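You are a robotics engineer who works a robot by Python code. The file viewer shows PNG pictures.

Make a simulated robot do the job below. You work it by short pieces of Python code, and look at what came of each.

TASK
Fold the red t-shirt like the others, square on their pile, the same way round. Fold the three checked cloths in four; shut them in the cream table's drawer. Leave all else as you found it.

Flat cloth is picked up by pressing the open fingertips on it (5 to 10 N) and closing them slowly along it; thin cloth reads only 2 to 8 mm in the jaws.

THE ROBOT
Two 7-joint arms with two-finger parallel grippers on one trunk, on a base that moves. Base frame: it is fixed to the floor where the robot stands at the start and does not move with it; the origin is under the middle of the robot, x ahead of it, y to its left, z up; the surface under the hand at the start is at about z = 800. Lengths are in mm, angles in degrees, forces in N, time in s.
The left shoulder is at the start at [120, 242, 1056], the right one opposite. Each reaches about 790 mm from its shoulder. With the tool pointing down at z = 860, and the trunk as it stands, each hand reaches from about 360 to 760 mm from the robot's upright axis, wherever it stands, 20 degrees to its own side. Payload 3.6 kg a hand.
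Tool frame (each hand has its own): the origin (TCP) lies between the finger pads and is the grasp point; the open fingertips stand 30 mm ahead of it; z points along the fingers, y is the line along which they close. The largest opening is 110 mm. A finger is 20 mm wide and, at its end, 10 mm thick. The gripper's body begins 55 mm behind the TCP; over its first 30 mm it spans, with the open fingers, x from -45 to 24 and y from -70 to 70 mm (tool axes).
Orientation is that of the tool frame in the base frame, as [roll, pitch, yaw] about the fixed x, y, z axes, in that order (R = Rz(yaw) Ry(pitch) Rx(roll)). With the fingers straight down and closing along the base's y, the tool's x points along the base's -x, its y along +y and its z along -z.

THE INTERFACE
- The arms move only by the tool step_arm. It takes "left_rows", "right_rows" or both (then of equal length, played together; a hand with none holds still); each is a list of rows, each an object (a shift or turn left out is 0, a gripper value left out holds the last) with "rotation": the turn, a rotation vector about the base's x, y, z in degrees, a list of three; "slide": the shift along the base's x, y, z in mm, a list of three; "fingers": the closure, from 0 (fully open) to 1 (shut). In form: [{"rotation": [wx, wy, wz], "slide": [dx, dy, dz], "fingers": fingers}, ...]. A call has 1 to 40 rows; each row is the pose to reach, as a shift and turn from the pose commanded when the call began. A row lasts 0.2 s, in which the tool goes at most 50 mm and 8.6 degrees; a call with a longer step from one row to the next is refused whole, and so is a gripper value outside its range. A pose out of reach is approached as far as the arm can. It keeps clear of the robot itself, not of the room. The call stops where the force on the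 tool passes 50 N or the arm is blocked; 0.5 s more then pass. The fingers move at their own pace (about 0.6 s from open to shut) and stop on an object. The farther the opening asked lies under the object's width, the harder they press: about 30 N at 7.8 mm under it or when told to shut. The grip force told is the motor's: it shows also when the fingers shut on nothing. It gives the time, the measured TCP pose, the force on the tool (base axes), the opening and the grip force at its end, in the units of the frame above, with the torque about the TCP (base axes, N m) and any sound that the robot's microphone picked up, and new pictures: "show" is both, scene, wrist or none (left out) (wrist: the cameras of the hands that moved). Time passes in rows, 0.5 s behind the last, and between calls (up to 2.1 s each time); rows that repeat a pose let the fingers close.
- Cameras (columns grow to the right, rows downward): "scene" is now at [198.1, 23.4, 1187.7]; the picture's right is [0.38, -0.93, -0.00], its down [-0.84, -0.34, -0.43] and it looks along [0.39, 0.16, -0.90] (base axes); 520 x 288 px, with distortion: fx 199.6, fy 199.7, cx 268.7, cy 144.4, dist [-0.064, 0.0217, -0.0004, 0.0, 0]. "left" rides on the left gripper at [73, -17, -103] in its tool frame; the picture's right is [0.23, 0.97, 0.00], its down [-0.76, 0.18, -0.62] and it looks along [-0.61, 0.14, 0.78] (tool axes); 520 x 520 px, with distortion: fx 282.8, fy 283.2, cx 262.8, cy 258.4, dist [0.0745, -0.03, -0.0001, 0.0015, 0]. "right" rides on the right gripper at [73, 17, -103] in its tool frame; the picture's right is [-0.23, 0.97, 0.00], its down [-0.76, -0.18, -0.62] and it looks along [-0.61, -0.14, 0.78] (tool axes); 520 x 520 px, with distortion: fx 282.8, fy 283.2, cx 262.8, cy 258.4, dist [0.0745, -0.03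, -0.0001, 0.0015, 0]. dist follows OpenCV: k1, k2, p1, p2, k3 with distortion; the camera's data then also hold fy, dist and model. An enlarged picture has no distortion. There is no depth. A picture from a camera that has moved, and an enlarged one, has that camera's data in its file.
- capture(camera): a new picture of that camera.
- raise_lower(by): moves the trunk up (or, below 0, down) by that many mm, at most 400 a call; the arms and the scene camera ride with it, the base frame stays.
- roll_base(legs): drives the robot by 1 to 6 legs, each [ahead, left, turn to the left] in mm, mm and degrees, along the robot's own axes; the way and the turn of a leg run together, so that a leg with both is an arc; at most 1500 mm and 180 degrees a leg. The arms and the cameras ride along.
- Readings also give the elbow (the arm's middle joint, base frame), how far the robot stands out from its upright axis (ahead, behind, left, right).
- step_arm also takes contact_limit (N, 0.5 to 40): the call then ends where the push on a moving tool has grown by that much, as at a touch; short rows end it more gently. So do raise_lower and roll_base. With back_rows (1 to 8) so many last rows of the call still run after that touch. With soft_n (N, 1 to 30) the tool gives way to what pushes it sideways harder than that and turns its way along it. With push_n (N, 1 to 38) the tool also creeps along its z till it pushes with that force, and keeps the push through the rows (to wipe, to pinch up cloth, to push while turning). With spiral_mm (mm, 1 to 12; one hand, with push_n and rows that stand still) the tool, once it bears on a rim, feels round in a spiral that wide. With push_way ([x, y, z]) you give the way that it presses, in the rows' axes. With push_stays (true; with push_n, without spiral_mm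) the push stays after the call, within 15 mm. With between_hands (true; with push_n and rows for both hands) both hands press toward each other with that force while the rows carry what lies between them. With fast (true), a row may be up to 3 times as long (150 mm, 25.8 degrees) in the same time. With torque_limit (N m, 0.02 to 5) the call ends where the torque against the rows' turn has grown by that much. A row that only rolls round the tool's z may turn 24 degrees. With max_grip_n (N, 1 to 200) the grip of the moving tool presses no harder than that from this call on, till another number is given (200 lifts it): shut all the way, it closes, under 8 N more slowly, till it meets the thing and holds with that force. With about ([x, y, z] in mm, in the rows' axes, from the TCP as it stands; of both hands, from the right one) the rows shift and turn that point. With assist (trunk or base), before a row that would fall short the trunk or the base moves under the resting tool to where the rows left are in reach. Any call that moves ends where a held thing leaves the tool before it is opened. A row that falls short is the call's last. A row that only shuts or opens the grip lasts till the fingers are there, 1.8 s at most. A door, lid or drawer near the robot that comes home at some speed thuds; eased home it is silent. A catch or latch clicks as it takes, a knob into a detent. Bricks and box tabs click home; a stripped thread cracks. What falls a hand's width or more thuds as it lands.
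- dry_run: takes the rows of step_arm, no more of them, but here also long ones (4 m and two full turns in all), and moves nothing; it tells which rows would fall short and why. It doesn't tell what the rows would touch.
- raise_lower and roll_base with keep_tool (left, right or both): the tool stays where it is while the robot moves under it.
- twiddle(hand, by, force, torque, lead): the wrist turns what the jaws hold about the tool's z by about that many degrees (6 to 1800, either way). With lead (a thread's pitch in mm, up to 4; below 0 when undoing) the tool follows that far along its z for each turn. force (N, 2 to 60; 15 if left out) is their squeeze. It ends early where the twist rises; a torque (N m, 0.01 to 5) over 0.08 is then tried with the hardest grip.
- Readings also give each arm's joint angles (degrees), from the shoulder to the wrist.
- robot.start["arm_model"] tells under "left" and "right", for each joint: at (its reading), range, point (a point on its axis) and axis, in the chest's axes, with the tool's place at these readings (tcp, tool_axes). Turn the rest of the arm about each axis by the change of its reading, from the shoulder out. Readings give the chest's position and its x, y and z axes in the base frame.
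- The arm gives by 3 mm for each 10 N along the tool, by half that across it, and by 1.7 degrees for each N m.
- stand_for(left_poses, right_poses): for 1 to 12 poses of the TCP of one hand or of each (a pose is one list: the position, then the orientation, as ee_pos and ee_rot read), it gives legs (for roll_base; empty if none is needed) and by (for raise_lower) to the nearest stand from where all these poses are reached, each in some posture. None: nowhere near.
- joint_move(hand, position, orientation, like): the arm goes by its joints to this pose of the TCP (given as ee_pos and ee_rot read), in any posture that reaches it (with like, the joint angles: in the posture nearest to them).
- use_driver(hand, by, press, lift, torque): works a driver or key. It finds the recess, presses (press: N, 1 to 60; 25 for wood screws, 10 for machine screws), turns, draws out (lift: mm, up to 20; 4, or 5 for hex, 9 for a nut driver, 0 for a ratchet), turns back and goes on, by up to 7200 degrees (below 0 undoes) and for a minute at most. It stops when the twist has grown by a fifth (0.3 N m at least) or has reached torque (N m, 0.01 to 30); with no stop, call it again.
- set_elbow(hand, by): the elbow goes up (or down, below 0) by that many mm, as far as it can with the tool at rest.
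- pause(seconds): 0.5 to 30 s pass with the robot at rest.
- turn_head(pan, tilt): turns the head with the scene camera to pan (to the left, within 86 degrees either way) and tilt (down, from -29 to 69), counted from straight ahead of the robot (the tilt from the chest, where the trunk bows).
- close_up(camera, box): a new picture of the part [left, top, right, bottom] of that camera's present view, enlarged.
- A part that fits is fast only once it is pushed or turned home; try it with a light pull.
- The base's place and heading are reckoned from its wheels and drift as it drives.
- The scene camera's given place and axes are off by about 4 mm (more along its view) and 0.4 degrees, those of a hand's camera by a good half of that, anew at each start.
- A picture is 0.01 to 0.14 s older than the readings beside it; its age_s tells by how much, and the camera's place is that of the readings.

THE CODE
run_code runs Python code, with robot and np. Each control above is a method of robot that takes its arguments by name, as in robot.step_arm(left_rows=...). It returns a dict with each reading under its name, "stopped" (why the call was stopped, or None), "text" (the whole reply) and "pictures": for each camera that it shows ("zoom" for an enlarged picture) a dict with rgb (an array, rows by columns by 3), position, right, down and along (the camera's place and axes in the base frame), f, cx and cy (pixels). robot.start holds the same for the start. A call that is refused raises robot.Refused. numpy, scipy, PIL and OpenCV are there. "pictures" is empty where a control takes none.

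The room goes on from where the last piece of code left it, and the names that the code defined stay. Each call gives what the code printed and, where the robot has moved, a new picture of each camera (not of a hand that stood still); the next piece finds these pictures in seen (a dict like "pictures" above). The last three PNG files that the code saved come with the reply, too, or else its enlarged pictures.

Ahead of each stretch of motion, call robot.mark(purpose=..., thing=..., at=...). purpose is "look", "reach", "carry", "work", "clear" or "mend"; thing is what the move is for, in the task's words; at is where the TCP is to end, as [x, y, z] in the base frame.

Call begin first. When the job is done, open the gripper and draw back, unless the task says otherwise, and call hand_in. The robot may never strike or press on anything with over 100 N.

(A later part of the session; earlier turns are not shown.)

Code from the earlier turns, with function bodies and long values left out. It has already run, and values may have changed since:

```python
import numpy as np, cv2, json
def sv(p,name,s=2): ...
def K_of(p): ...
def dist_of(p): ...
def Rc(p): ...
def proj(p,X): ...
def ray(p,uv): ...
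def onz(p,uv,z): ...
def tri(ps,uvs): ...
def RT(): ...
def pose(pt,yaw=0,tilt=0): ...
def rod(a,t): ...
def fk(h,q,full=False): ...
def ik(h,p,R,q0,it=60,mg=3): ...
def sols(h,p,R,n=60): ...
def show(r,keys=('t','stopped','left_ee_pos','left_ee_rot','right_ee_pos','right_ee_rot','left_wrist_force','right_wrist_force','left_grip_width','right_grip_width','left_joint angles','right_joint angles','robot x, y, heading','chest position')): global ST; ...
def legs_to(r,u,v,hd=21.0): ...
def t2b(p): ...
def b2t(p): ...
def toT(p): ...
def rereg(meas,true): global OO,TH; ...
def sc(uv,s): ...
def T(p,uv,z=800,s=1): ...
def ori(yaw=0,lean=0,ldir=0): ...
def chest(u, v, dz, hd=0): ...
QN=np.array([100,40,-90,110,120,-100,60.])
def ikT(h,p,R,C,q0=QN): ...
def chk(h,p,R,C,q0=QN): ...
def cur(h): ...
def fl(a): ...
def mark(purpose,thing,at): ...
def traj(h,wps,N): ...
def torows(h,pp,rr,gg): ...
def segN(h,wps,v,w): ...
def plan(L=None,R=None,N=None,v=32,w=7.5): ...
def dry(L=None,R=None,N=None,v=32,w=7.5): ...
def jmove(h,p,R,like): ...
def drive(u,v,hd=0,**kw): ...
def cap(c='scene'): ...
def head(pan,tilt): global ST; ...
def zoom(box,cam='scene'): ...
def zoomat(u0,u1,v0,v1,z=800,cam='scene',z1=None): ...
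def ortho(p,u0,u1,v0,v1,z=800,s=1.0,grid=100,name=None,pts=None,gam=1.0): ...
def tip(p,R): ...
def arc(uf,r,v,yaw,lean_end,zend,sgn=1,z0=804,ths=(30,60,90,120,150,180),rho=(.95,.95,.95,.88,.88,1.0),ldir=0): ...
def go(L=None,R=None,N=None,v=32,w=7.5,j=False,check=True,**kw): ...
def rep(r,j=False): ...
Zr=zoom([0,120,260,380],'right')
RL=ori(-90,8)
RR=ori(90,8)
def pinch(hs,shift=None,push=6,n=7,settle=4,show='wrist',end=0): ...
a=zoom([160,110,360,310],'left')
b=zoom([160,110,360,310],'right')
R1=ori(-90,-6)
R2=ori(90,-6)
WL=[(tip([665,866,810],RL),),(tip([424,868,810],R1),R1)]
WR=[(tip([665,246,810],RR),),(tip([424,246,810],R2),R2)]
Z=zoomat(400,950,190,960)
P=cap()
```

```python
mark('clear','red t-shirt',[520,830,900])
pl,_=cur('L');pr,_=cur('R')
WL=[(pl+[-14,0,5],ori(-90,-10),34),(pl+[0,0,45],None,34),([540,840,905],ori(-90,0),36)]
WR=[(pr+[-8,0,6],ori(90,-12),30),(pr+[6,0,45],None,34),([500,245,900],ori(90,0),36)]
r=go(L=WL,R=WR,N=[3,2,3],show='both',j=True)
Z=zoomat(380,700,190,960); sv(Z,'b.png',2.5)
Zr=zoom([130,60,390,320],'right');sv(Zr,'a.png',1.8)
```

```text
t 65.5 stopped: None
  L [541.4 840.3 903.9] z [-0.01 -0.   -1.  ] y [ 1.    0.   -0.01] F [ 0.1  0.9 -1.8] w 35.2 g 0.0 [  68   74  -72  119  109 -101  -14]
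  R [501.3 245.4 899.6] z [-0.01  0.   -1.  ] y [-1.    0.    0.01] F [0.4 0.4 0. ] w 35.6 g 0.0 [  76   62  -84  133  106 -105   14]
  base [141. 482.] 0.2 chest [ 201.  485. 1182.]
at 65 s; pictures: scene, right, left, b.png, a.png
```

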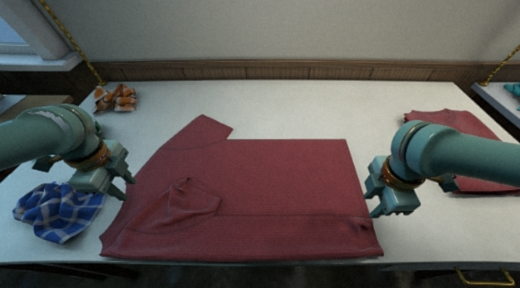

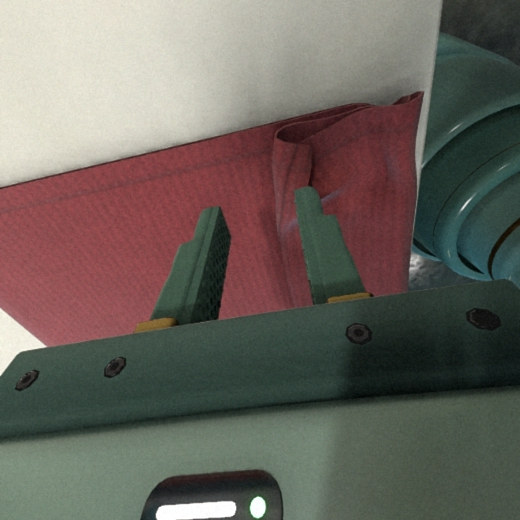

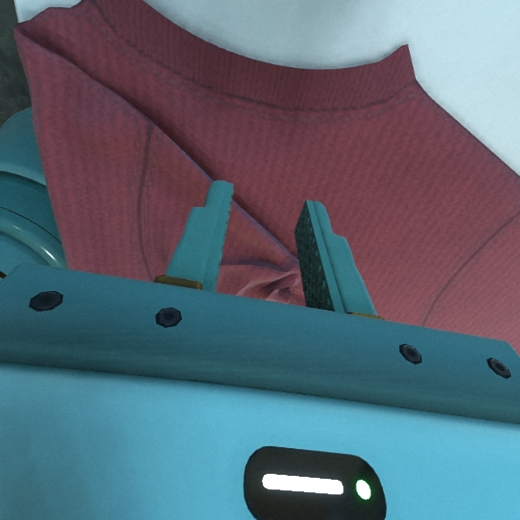

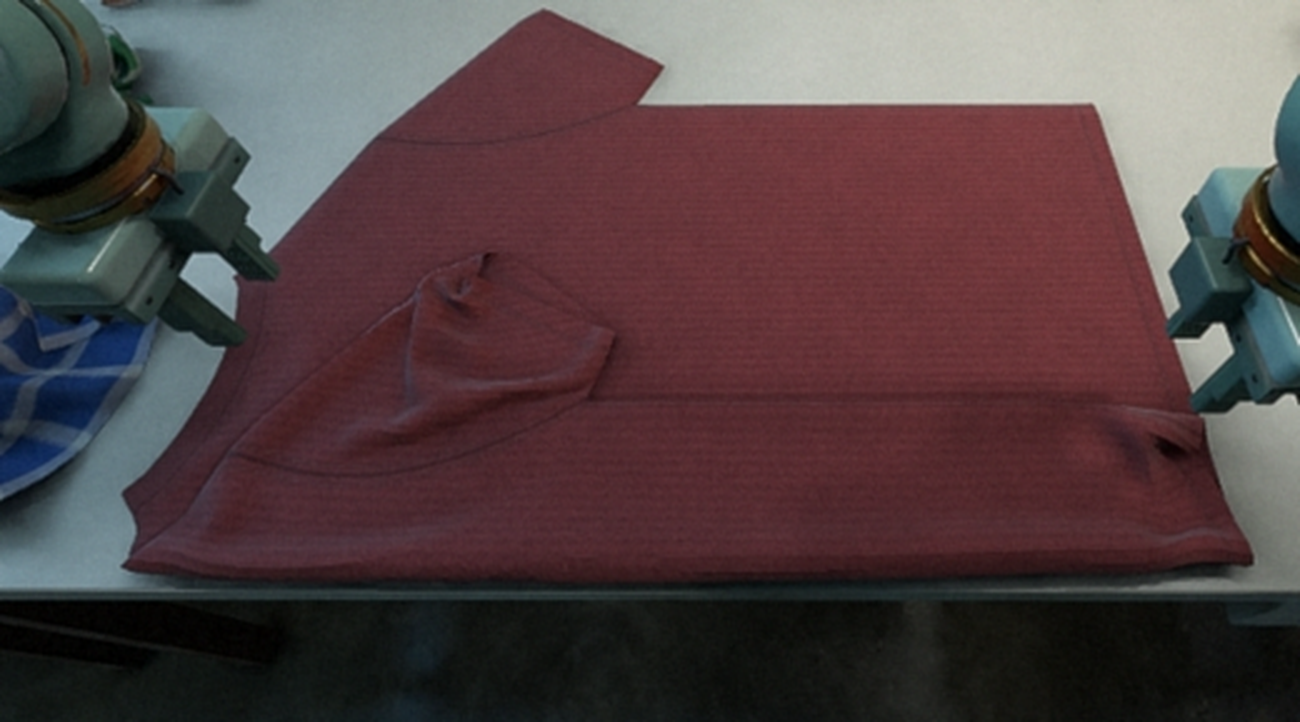

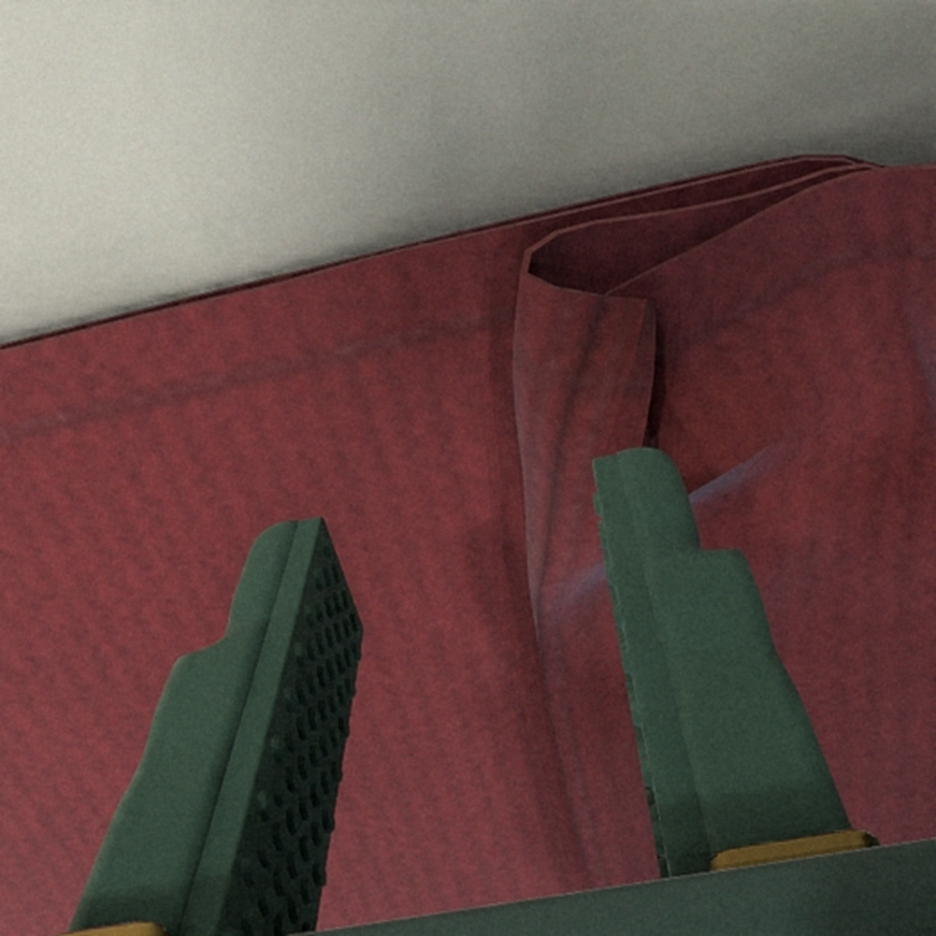

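```python
mark('reach','red t-shirt: far sleeve tip and hem corner',[870,752,840])
drive(203,482)
rep(robot.raise_lower(by=-45),True)
P=cap();Z=zoomat(380,930,190,960)
ortho([P,Z],350,1000,150,1000,s=1.4,grid=50,name='a.png',z=804)
dry(L=[([700,800,875],ori(-90)),([868,752,860],),([870,752,834],)],R=[([743,240,870],ori(90)),([743,240,834],),([743,240,834],)])
```

```text
t 67.1 stopped: None
  L [603.8 839.  904.1] z [-0.01 -0.   -1.  ] y [ 1.   -0.   -0.01] F [-0.1  0.9 -2. ] w 35.2 g 0.1 [  68   74  -72  120  109 -101  -14]
  R [562.3 244.  899.1] z [-0.01  0.   -1.  ] y [-1.    0.    0.01] F [0.2 0.1 0.1] w 35.6 g 0.1 [  76   62  -84  133  106 -105   14]
  base [209. 484.] 0.1 chest [ 262.  484. 1182.]
t 68.2 stopped: None
  L [603.1 839.3 859.9] z [-0.01 -0.01 -1.  ] y [ 1.   -0.   -0.01] F [-0.2  1.1 -1.9] w 35.2 g 0.1 [  58   76  -59  123  109 -104  -12]
  R [561.5 243.8 854.9] z [-0.01  0.   -1.  ] y [-1.    0.01  0.01] F [-0.4  0.5  0.1] w 35.6 g 0.1 [  75   63  -82  136  106 -107   17]
  base [208. 484.] 0.1 chest [ 277.  484. 1138.]
dry: every row is in reach
at 68 s; pictures: scene, right, left, a.png
```

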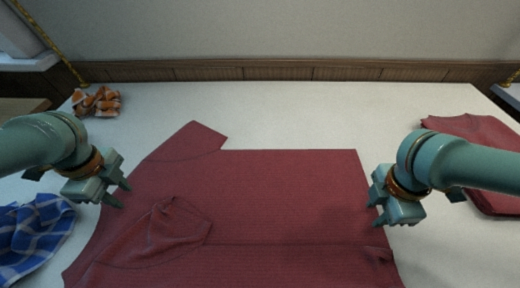

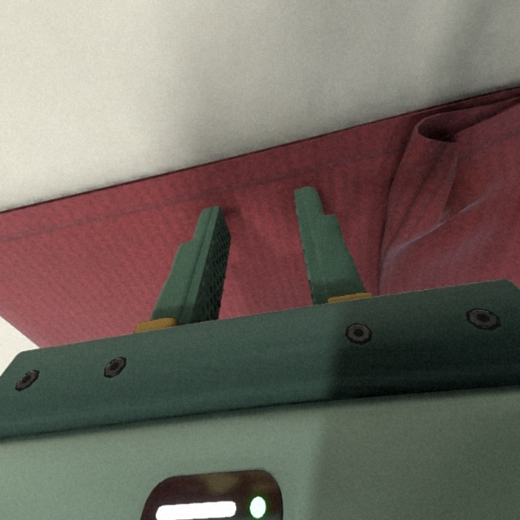

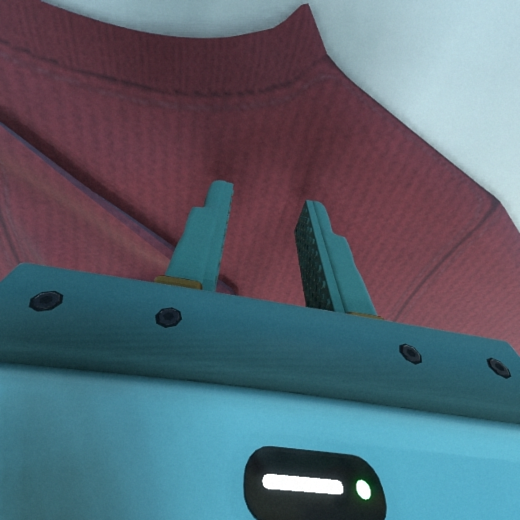

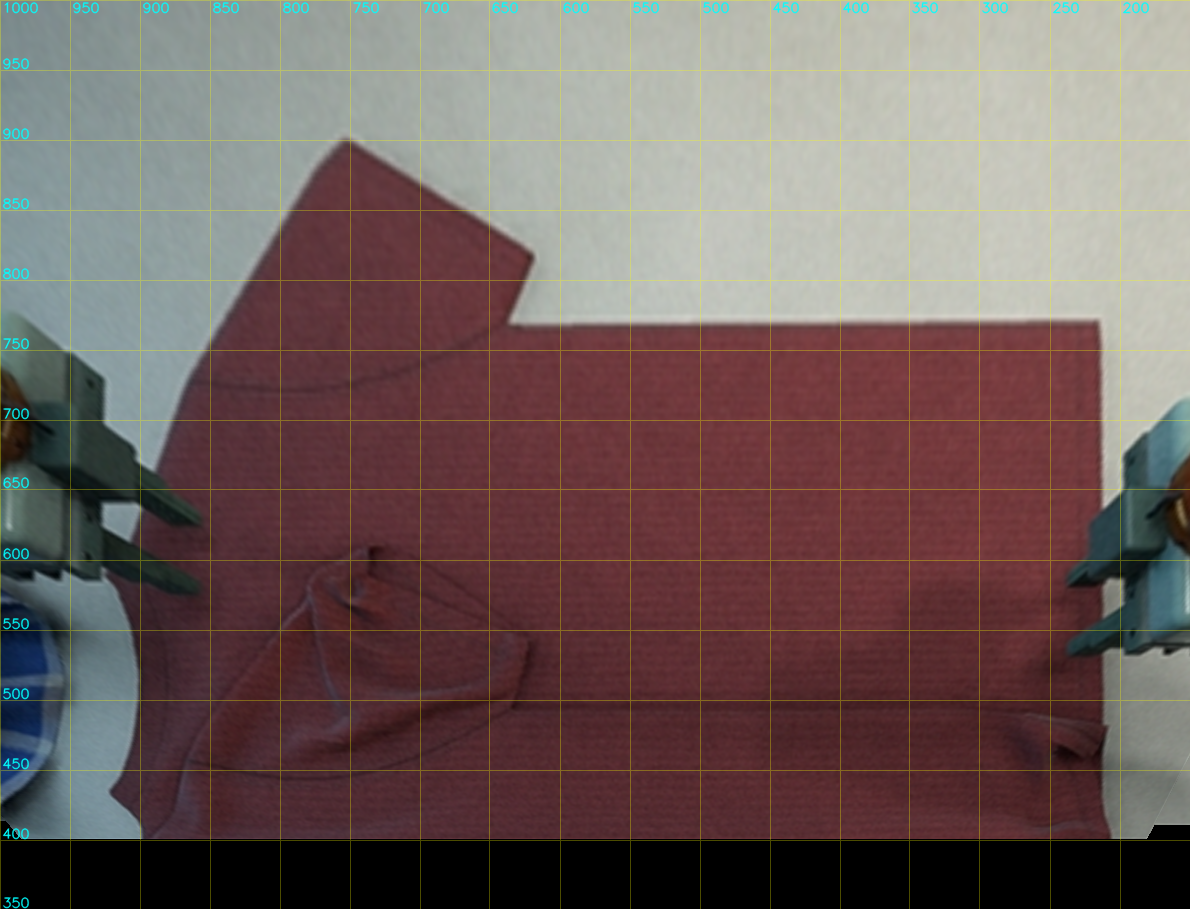

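```python
RR=ori(90,-5)
r=go(L=[([740,800,870],ori(-90)),([866,754,855],None,36)],R=[([660,240,865],ori(90,-3)),(tip([762,238,826],RR),RR,32)],N=[4,5],show='both',j=True)
PR=cap('right');PL=cap('left')
a=ortho([PL],780,960,660,840,s=3,grid=20,z=804);b=ortho([PR],680,860,160,340,s=3,grid=20,z=804);sv(np.hstack([a,b]),'a.png',1)
```

```text
t 71.1 stopped: None
  L [866.5 753.8 854. ] z [ 0.  0. -1.] y [ 1. -0.  0.] F [-0.   1.  -1.7] w 35.2 g 0.1 [  82   22  -60   45   98 -113  -35]
  R [764.8 237.9 855.3] z [-0.09 -0.   -1.  ] y [-1.   -0.    0.09] F [0.2 0.6 0.1] w 32.0 g 0.1 [  83   39  -77   82  116 -114  -11]
  base [208. 484.] 0.1 chest [ 278.  484. 1138.]
at 71 s; pictures: scene, right, left, a.png
```

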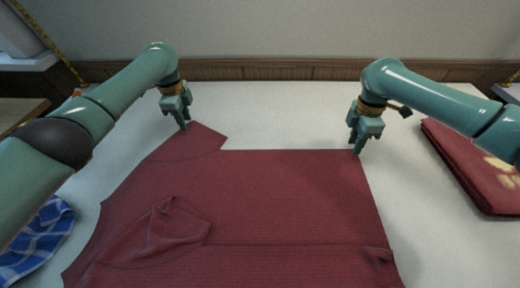

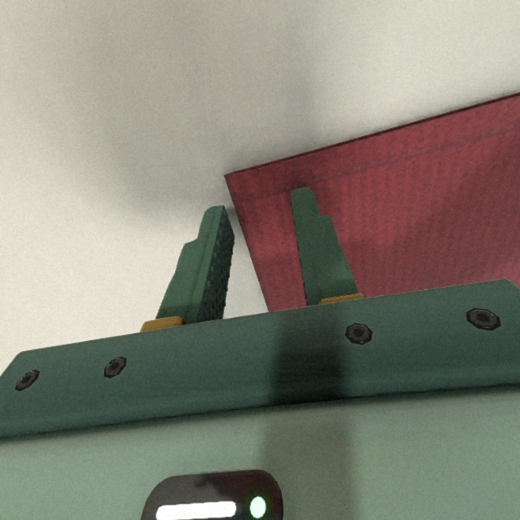

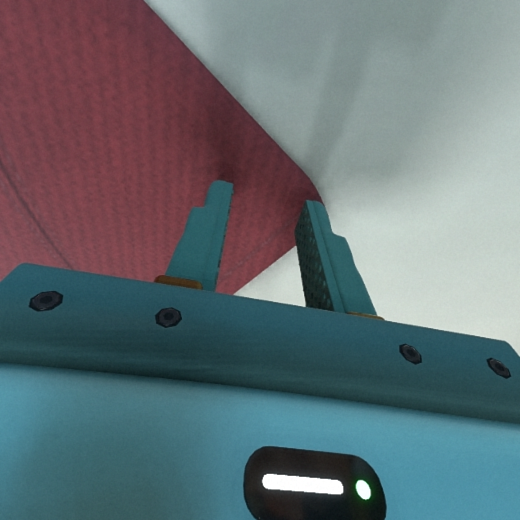

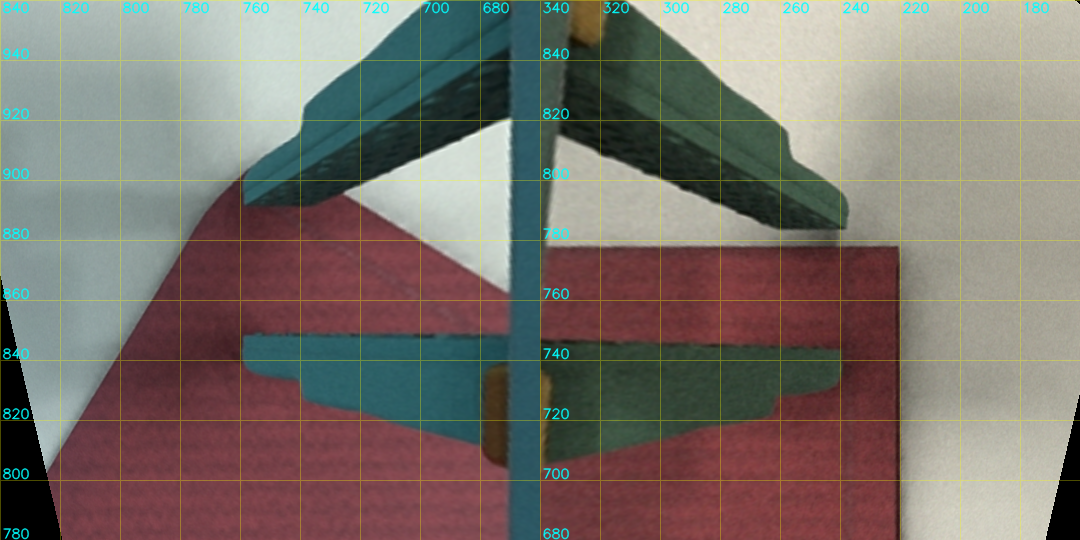

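```python
go(L=[([880,752,840],None,36)],R=[(tip([770,238,810],RR),RR,32)],N=[3])
mark('work','red t-shirt: pinch far edge',[866,752,834])
r=pinch('LR',{'L':[-15,0,0],'R':[-13,0,1]},settle=4,n=5)
a=zoom([160,110,360,310],'left');b=zoom([160,110,360,310],'right')
sv(np.hstack([a['rgb'],b['rgb']]),'a.png',1)
```

```text
t 72.6 stopped: None
  L [880.  752.4 839.9] z [ 0.  0. -1.] y [ 1. -0.  0.] F [-0.1  0.9 -1.9] w 35.2 g 0.0 
  R [772.5 237.7 839.3] z [-0.08 -0.   -1.  ] y [-1.   -0.    0.08] F [-0.2  0.8  0.1] w 32.0 g 0.0 
t 79.6 stopped: None
  L [865.4 751.2 835.7] z [ 0.01 -0.   -1.  ] y [ 1.   -0.01  0.01] F [0.7 0.4 5. ] w 3.6 g 29.8 
  R [758.4 238.3 833.9] z [-0.08 -0.   -1.  ] y [-1.   -0.    0.08] F [0.8 0.1 5.8] w 2.4 g 9.6
at 80 s; pictures: scene, right, left, a.png
```

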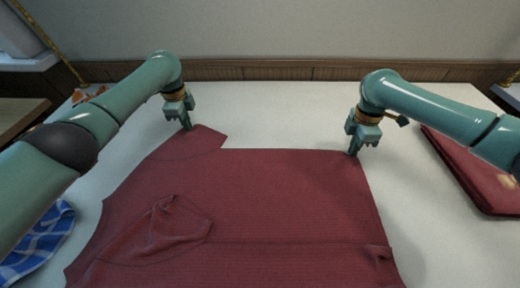

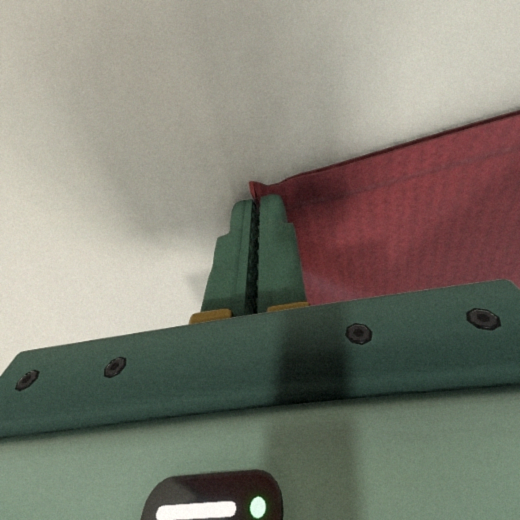

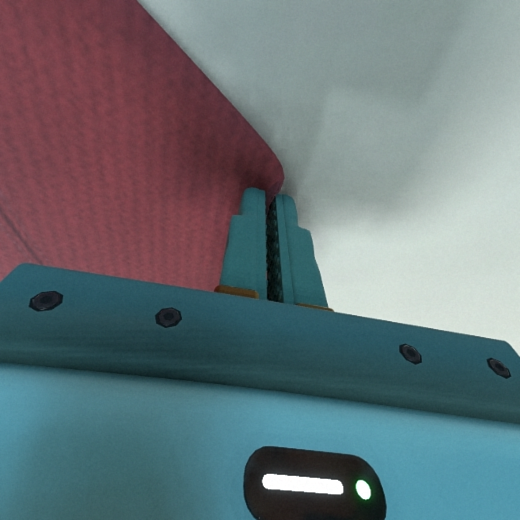

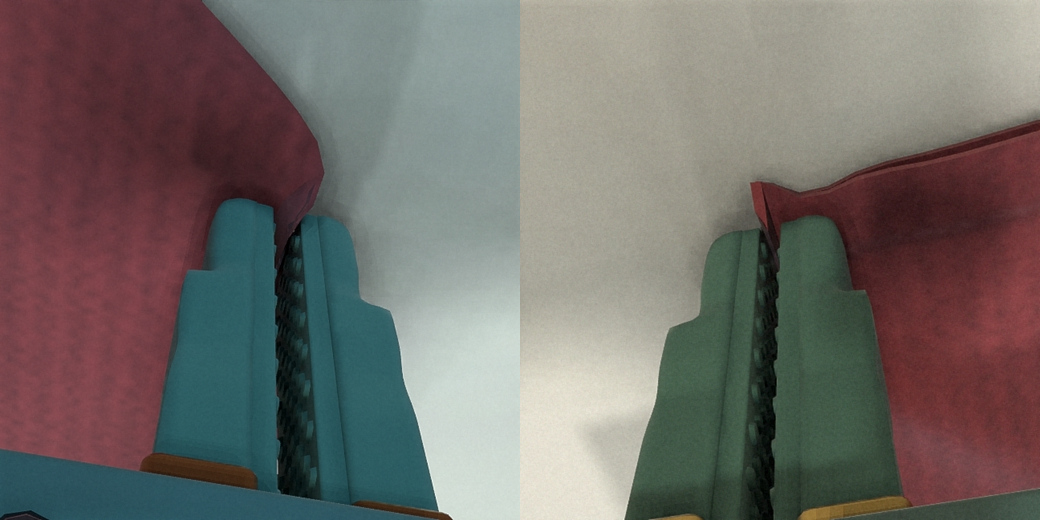

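```python
WL=arc(666,199,751,-90,-12,824,sgn=-1);WR=arc(666,89,238,90,25,815,sgn=-1)
mark('work','red t-shirt: fold far side',WL[-1][0])
r=go(L=WL,R=WR,N=[4,4,4,4,4,4],show='both',j=True)
P=head(0,62)
Z=zoomat(380,720,190,960)
ortho([P,Z],350,750,150,1000,s=1.4,grid=50,name='a.png',z=806); sv(Z,'b.png',2.5)
```

```text
Traceback (most recent call last):
  File "code34", line 4, in <module>
    r=go(L=WL,R=WR,N=[4,4,4,4,4,4],show='both',j=True)
  File "code22", line 7, in go
    if not d.startswith('every row'): raise RuntimeError('not moved; '+d)
                                      ^^^^^^^^^^^^^^^^^^^^^^^^^^^^^^^^^^^
RuntimeError: not moved; right hand would fall short: row 22, 23, 24 (row 22: joint 4 at its end (1 is at the shoulder); short by 11.0 mm and 2.0 degrees; the last pose is in reach with the trunk moved by 50.0 mm; with assist the robot looks for a place from which the rows are in reach)
at 80 s; pictures: scene
```

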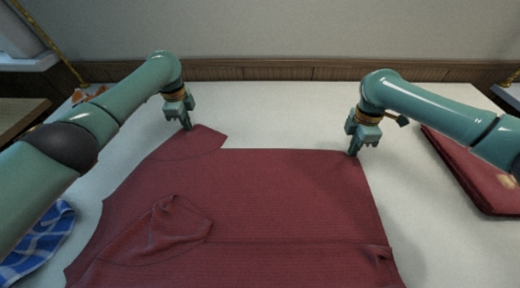

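```python
WR=arc(666,89,238,90,12,815,sgn=-1)
r=go(L=WL,R=WR,N=[4,4,4,4,4,4],show='both',j=True)
P=head(0,62)
Z=zoomat(380,720,190,960)
ortho([P,Z],350,750,150,1000,s=1.4,grid=50,name='a.png',z=806); sv(Z,'b.png',2.5)
```

```text
t 85.5 stopped: None
  L [478.6 751.7 850.1] z [-0.21  0.   -0.98] y [ 0.98  0.01 -0.21] F [ 0.6  0.5 -1.3] w 3.6 g 29.9 [  67   72  -79  144  114 -109   16]
  R [577.  237.5 840.8] z [ 0.2   0.01 -0.98] y [-0.98 -0.   -0.2 ] F [0.3 0.6 0.6] w 2.4 g 9.8 [  70   66  -82  139   86 -100   15]
  base [208. 484.] 0.1 chest [ 278.  484. 1137.]
at 87 s; pictures: scene, right, left, a.png, b.png
```

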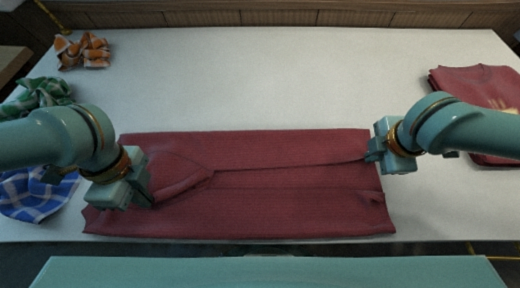

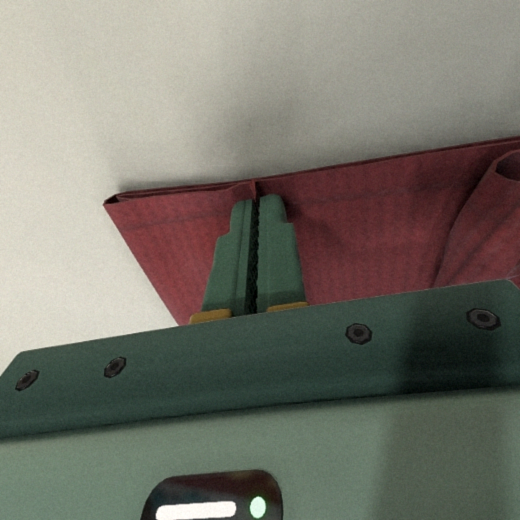

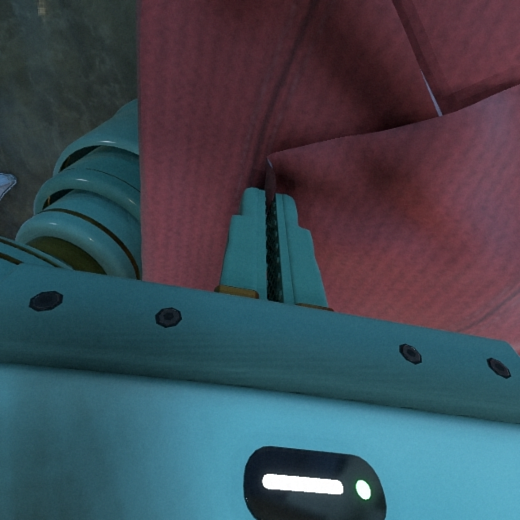

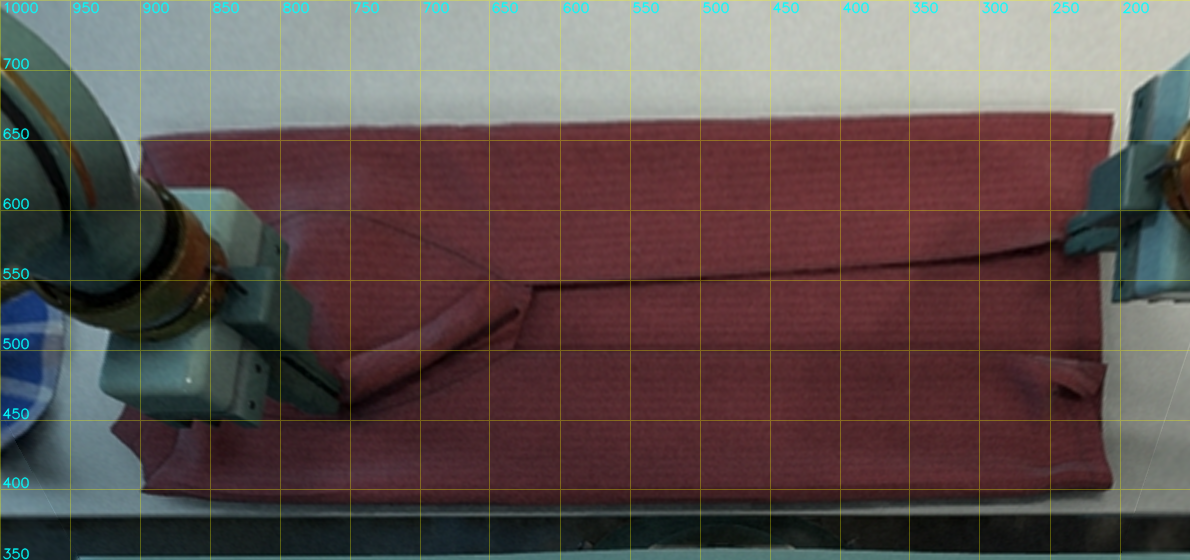

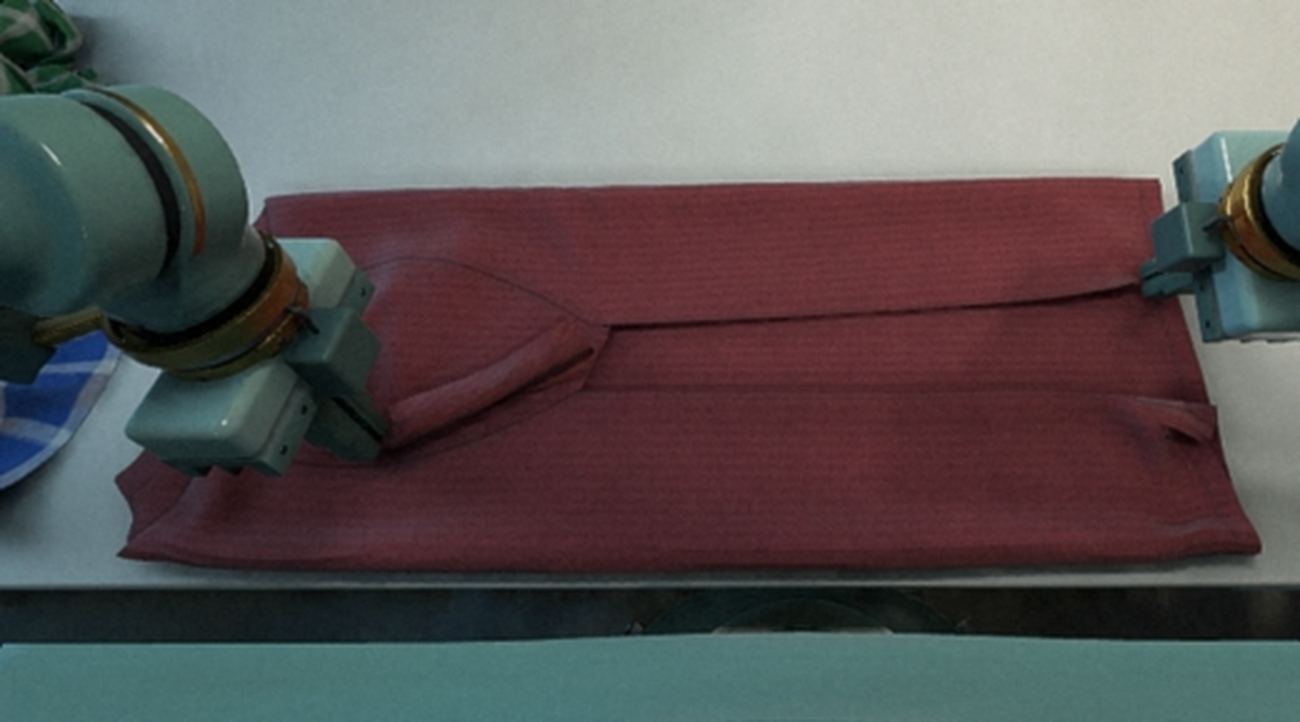

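```python
mark('clear','red t-shirt',[560,740,920])
pl,Rl=cur('L');pr,Rr=cur('R')
WL=[(pl,Rl,0),(tip([464,751,824],ori(-90,-20)),ori(-90,-20),30),(tip([475,751,865],ori(-90,-20)),None,34),([560,730,930],ori(-90,-5),36)]
WR=[(pr+[-8,0,0],ori(90,10),0),(pr+[-18,0,1],ori(90,4),30),(pr+[-18,0,40],ori(90,0),34),([570,230,920],ori(90,0),36)]
r=go(L=WL,R=WR,N=[1,3,2,3],show='both',j=True)
Z=zoomat(380,720,190,960);P=cap()
ortho([P,Z],350,750,150,1000,s=1.4,grid=50,name='a.png',z=806); sv(Z,'b.png',2.5)
```

```text
t 89.0 stopped: None
  L [560.2 730.4 929.8] z [-0.09 -0.01 -1.  ] y [ 1.   -0.   -0.09] F [-0.1  0.9 -2. ] w 36.4 g 0.1 [  84   63  -74  136  131 -120   22]
  R [569.9 230.1 920. ] z [ 0.01 -0.01 -1.  ] y [-1.    0.   -0.01] F [-0.1  0.1  0.3] w 35.6 g 0.0 [  86   66  -79  138  121 -114   18]
  base [208. 484.] 0.1 chest [ 278.  484. 1137.]
at 89 s; pictures: scene, right, left, a.png, b.png
```

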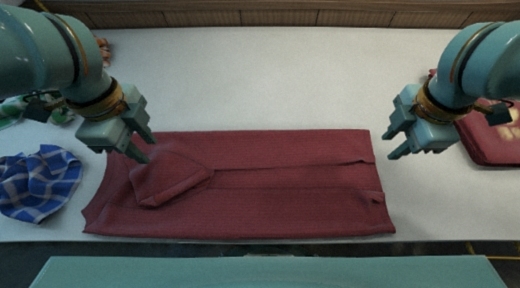

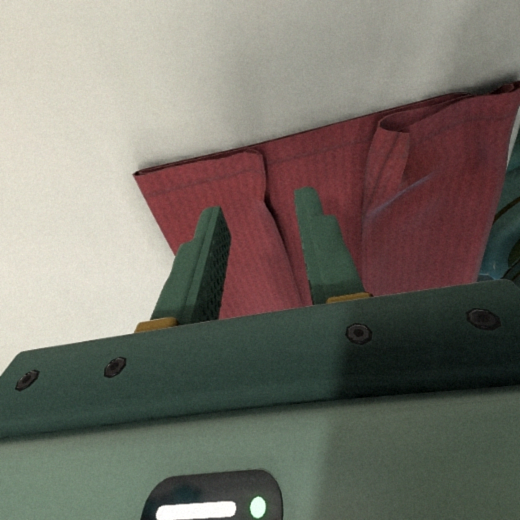

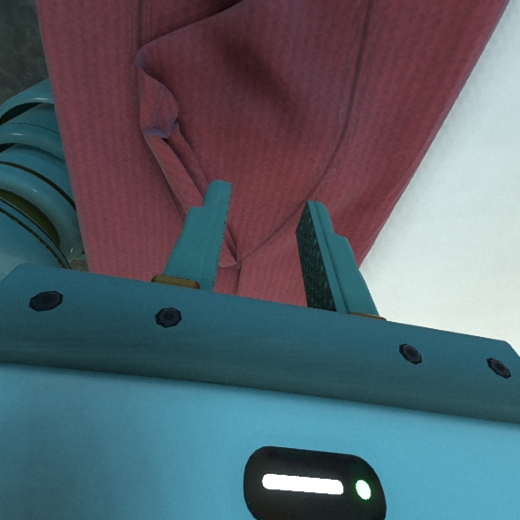

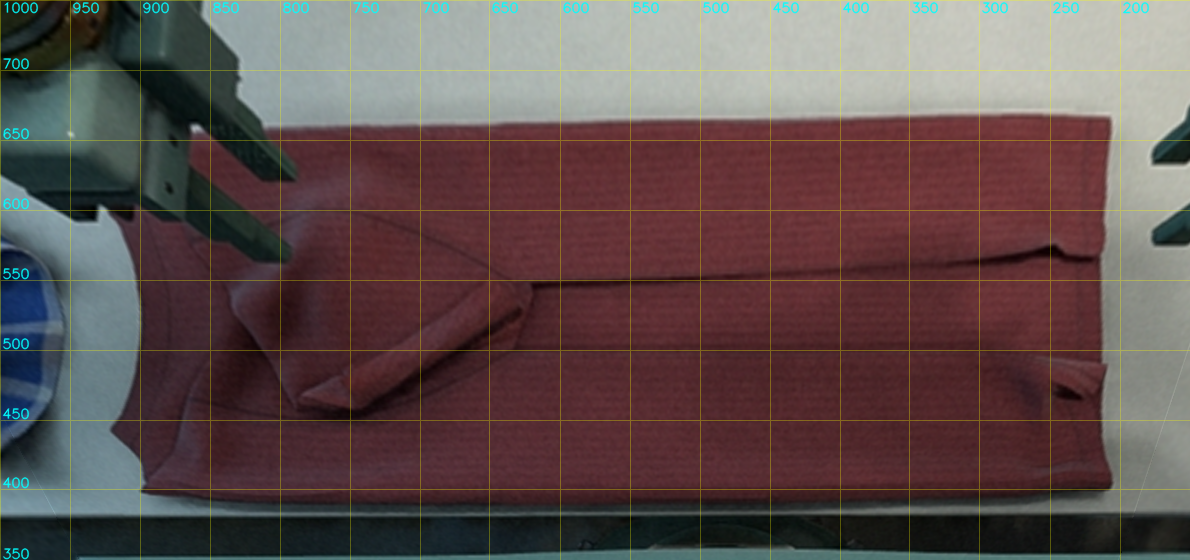

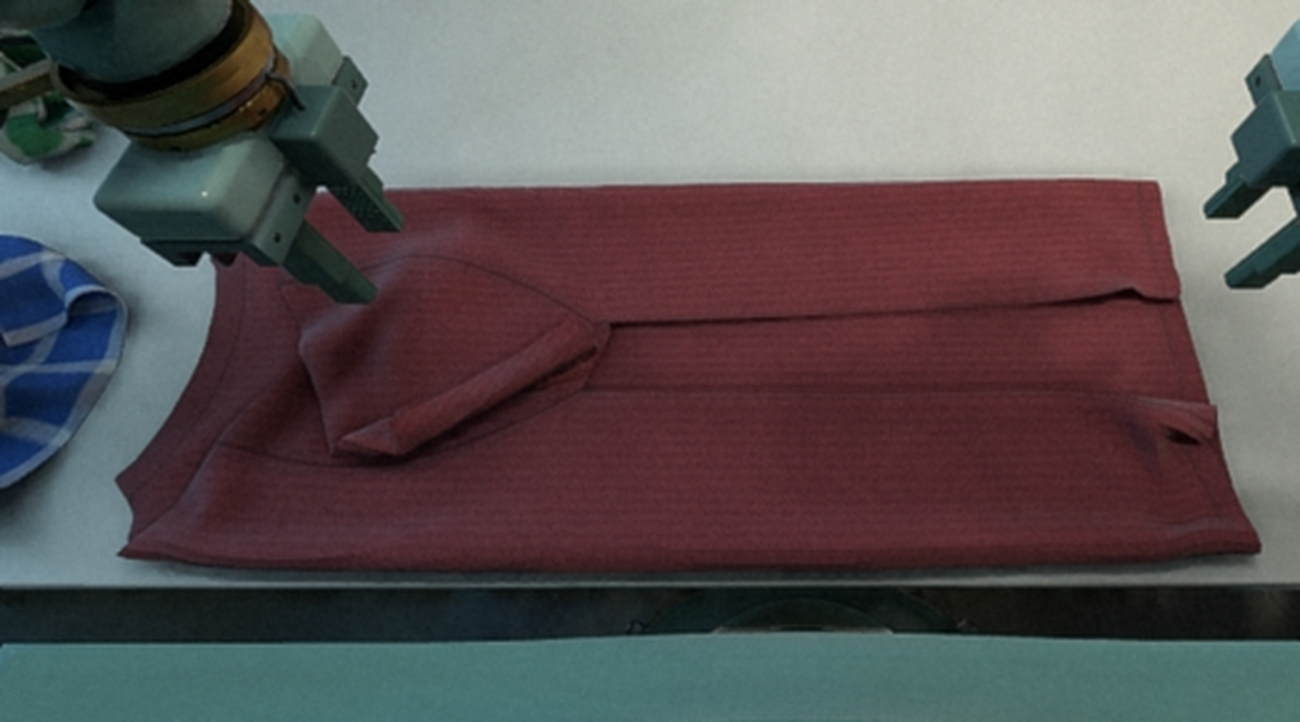

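```python
def segd(a,b,c,d):
    s=np.linspace(0,1,12)[:,None];A=a+(b-a)*s;B=c+(d-c)*s
    return np.linalg.norm(A[:,None]-B[None],axis=2).min()
def pair(C,pl,Rl,pr,Rr,q0=(QN,QN),v=True):
    ql,el,Pl=ikT('left',pl,Rl,C,q0[0]);qr,er,Pr=ikT('right',pr,Rr,C,q0[1])
    A=[Pl[1],Pl[3],Pl[5],np.array(pl,float)];B=[Pr[1],Pr[3],Pr[5],np.array(pr,float)]
    d=min(segd(A[i],A[i+1],B[j],B[j+1]) for i in range(3) for j in range(3))
    if v:print(np.round(pl),np.round(pr),'L',ql.round().astype(int),'%.0f'%el,'R',qr.round().astype(int),'%.0f'%er,'gap %.0f'%d)
    return ql,qr
q=(np.array([90,40,-80,90,110,-110,-70.]),np.array([80,50,-80,120,110,-110,100.]))
for ru in(90,):
    C=chest(ru,290,75)
    q=pair(C,tip([652,228,804],ori(-180,8,90)),ori(-180,8,90),tip([425,228,804],ori(0,8,90)),ori(0,8,90),q)
    q=pair(C,tip([652,370,1020],ori(-180,0,90)),ori(-180,0,90),tip([425,370,1020],ori(0,15,90)),ori(0,15,90),q)
    q=pair(C,tip([652,470,920],ori(-180,0,90)),ori(-180,0,90),tip([425,470,920],ori(0,25,90)),ori(0,25,90),q)
    q=pair(C,tip([652,530,830],ori(-180,-15,90)),ori(-180,-15,90),tip([425,530,830],ori(0,25,90)),ori(0,25,90),q)
```

```text
[652. 224. 834.] [425. 224. 834.] L [  86  -17  -85   37  104 -110  -90] 0 R [  75   32  -88  130   97 -106  130] 0 gap 172
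[ 652.  370. 1050.] [ 425.  362. 1049.] L [ 106   17  -77   76  140 -133  -71] 0 R [ 105    6  -73  115  130 -109  145] 0 gap 211
[652. 470. 950.] [425. 457. 947.] L [  90   32  -71   87  125 -127  -83] 0 R [  83   -5  -78  106   99 -100  137] 0 gap 217
[652. 538. 859.] [425. 517. 857.] L [  69   42  -55   85  113 -110 -110] 0 R [ 71 -14 -83  89  83 -92 125] 0 gap 220
at 89 s; pictures: none, as the robot has not moved
```

```python
mark('reach','red t-shirt: hem corners',[652,225,850])
drive(92,292)
RL=ori(-180,7,90);RR=ori(0,7,90)
r=go(L=[([600,380,920],ori(-135),36),(tip([650,228,835],RL),RL,34)],R=[([440,130,910],ori(45),36),(tip([427,228,835],RR),RR,34)],N=[6,7],show='both',j=True)
PR=cap('right');PL=cap('left')
a=ortho([PL],550,730,140,320,s=3,grid=20,z=806);b=ortho([PR],360,540,140,320,s=3,grid=20,z=806);sv(np.hstack([a,b]),'a.png',1)
```

```text
t 91.3 stopped: None
  L [442.4 541.1 929.7] z [-0.09 -0.   -1.  ] y [ 1.   -0.   -0.09] F [ 0.3  1.  -1.7] w 36.4 g 0.0 [  84   64  -74  136  131 -120   22]
  R [451.4  41.  919.8] z [ 0.01 -0.   -1.  ] y [-1.    0.   -0.01] F [-0.   0.2  0.7] w 35.6 g 0.1 [  86   66  -79  138  121 -114   18]
  base [ 89. 296.] 0.2 chest [ 159.  295. 1138.]
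t 95.9 stopped: None
  L [650.5 224.  865.1] z [ 0.    0.12 -0.99] y [ 0.   -0.99 -0.12] F [ 0.2  1.3 -2.3] w 34.4 g 0.0 [  81  -18  -64   40   92 -125  -85]
  R [426.6 225.  865.5] z [-0.    0.12 -0.99] y [-0.    0.99  0.12] F [ 0.3 -0.1  0.7] w 34.4 g 0.1 [ 89  32 -95 132 103 -98 130]
  base [ 89. 296.] 0.2 chest [ 160.  296. 1138.]
at 96 s; pictures: scene, right, left, a.png
```

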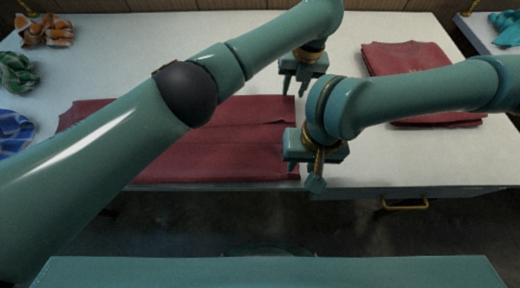

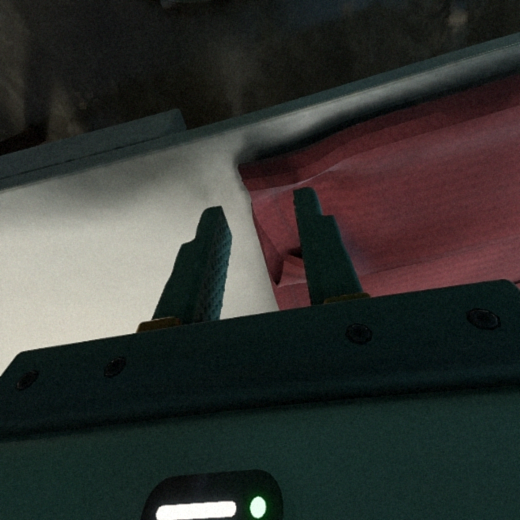

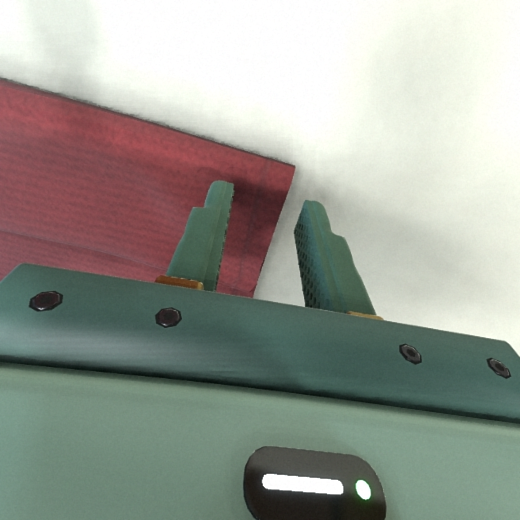

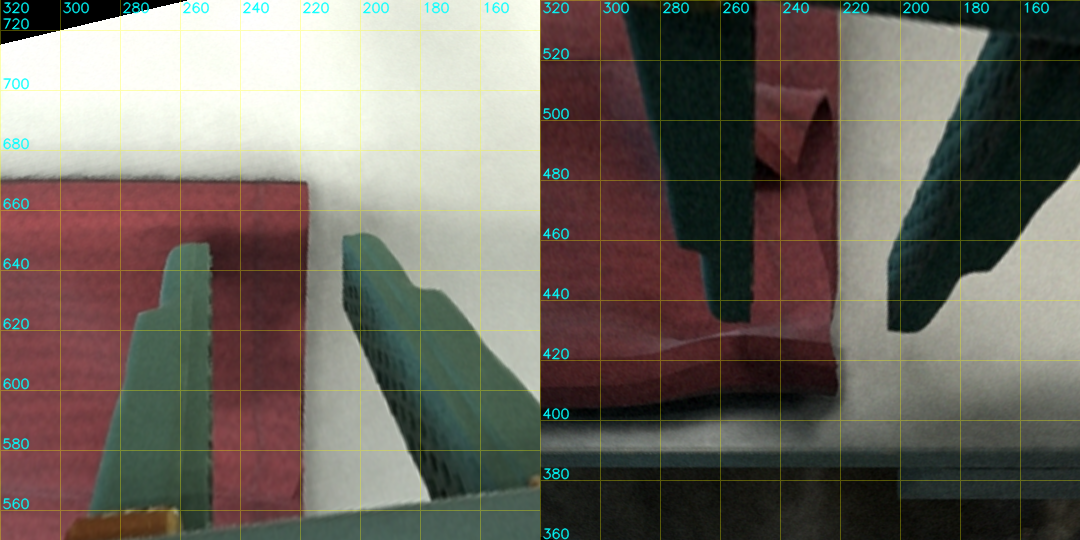

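```python
def pinch(hs,shift=None,push=6,n=6,settle=4,show='wrist'):
    W={}
    for h in hs:
        p=cur(h)[0];s=np.zeros(3) if not shift else np.array(shift[h],float)
        W[h]=[(p,),(p+s,None,7),(None,None,0),(None,None,0)]
    return go(**W,N=[settle,n,1,1],push_n=push,show=show)
def wz(name='a.png',box=[160,110,360,310]):
    a=zoom(box,'left');b=zoom(box,'right');sv(np.hstack([a['rgb'],b['rgb']]),name,1)
go(L=[(tip([648,228,812],RL),RL,38)],R=[(tip([433,232,814],RR),RR,38)],N=[3])
mark('work','red t-shirt: pinch hem',[648,242,835])
r=pinch('LR',{'L':[0,15,1.8],'R':[0,15,1.8]},settle=5,n=5)
wz()
```

```text
t 97.1 stopped: None
  L [647.1 224.4 841.7] z [ 0.    0.12 -0.99] y [-0.   -0.99 -0.12] F [ 0.3  1.3 -2.4] w 37.6 g 0.1 
  R [432.7 227.9 843.2] z [ 0.    0.12 -0.99] y [-0.    0.99  0.12] F [0.  0.  0.6] w 37.6 g 0.0 
t 99.9 stopped: None
  L [647.8 239.4 835.9] z [ 0.    0.12 -0.99] y [-0.   -0.99 -0.12] F [-0.3  0.7  6.5] w 4.0 g 27.8 
  R [432.5 244.  835.7] z [ 0.01  0.13 -0.99] y [-0.    0.99  0.13] F [ 1.3 -1.1  6.2] w 4.0 g 25.9
at 100 s; pictures: scene, right, left, a.png
```

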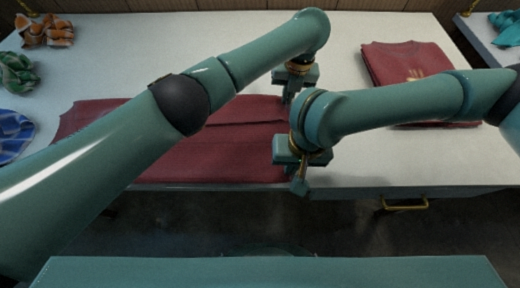

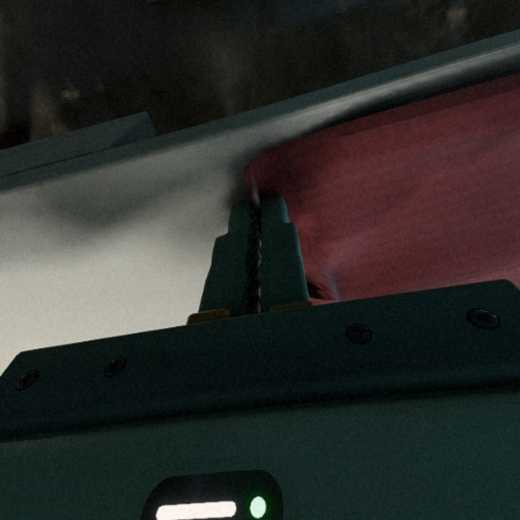

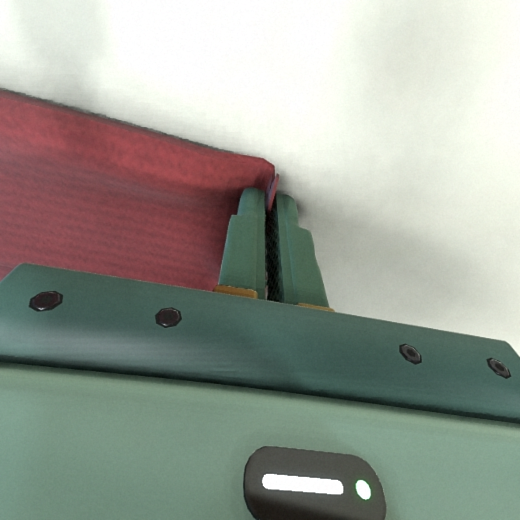

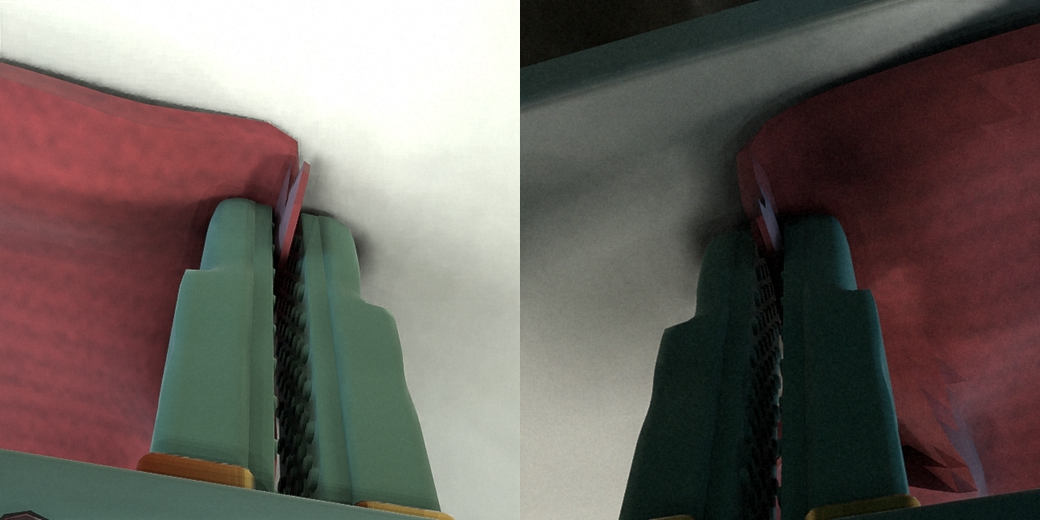

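```python
mark('work','red t-shirt: fold hem up to collar',[645,868,850])
a1=ori(-180,3,90);b1=ori(0,10,90);a2=ori(-180,0,90);b2=ori(0,15,90)
WL=[(tip([648,275,880],a1),a1),(tip([647,400,1005],a2),a2)]
WR=[(tip([431,279,880],b1),b1),(tip([430,403,1005],b2),b2)]
r=go(L=WL,R=WR,N=[4,7],show='both',j=True)
```

```text
t 102.6 stopped: None
  L [ 646.4  402.  1031.4] z [-0.01  0.01 -1.  ] y [-0.   -1.   -0.01] F [ 0.2  1.3 -2.6] w 4.0 g 28.2 [  99   20  -69   81  139 -141  -66]
  R [ 430.5  395.6 1032.6] z [-0.01  0.26 -0.97] y [0.   0.97 0.26] F [0.4 0.2 0.1] w 4.0 g 25.8 [110   3 -82 109 127 -97 137]
  base [ 89. 296.] 0.2 chest [ 160.  296. 1137.]
at 103 s; pictures: scene, right, left
```

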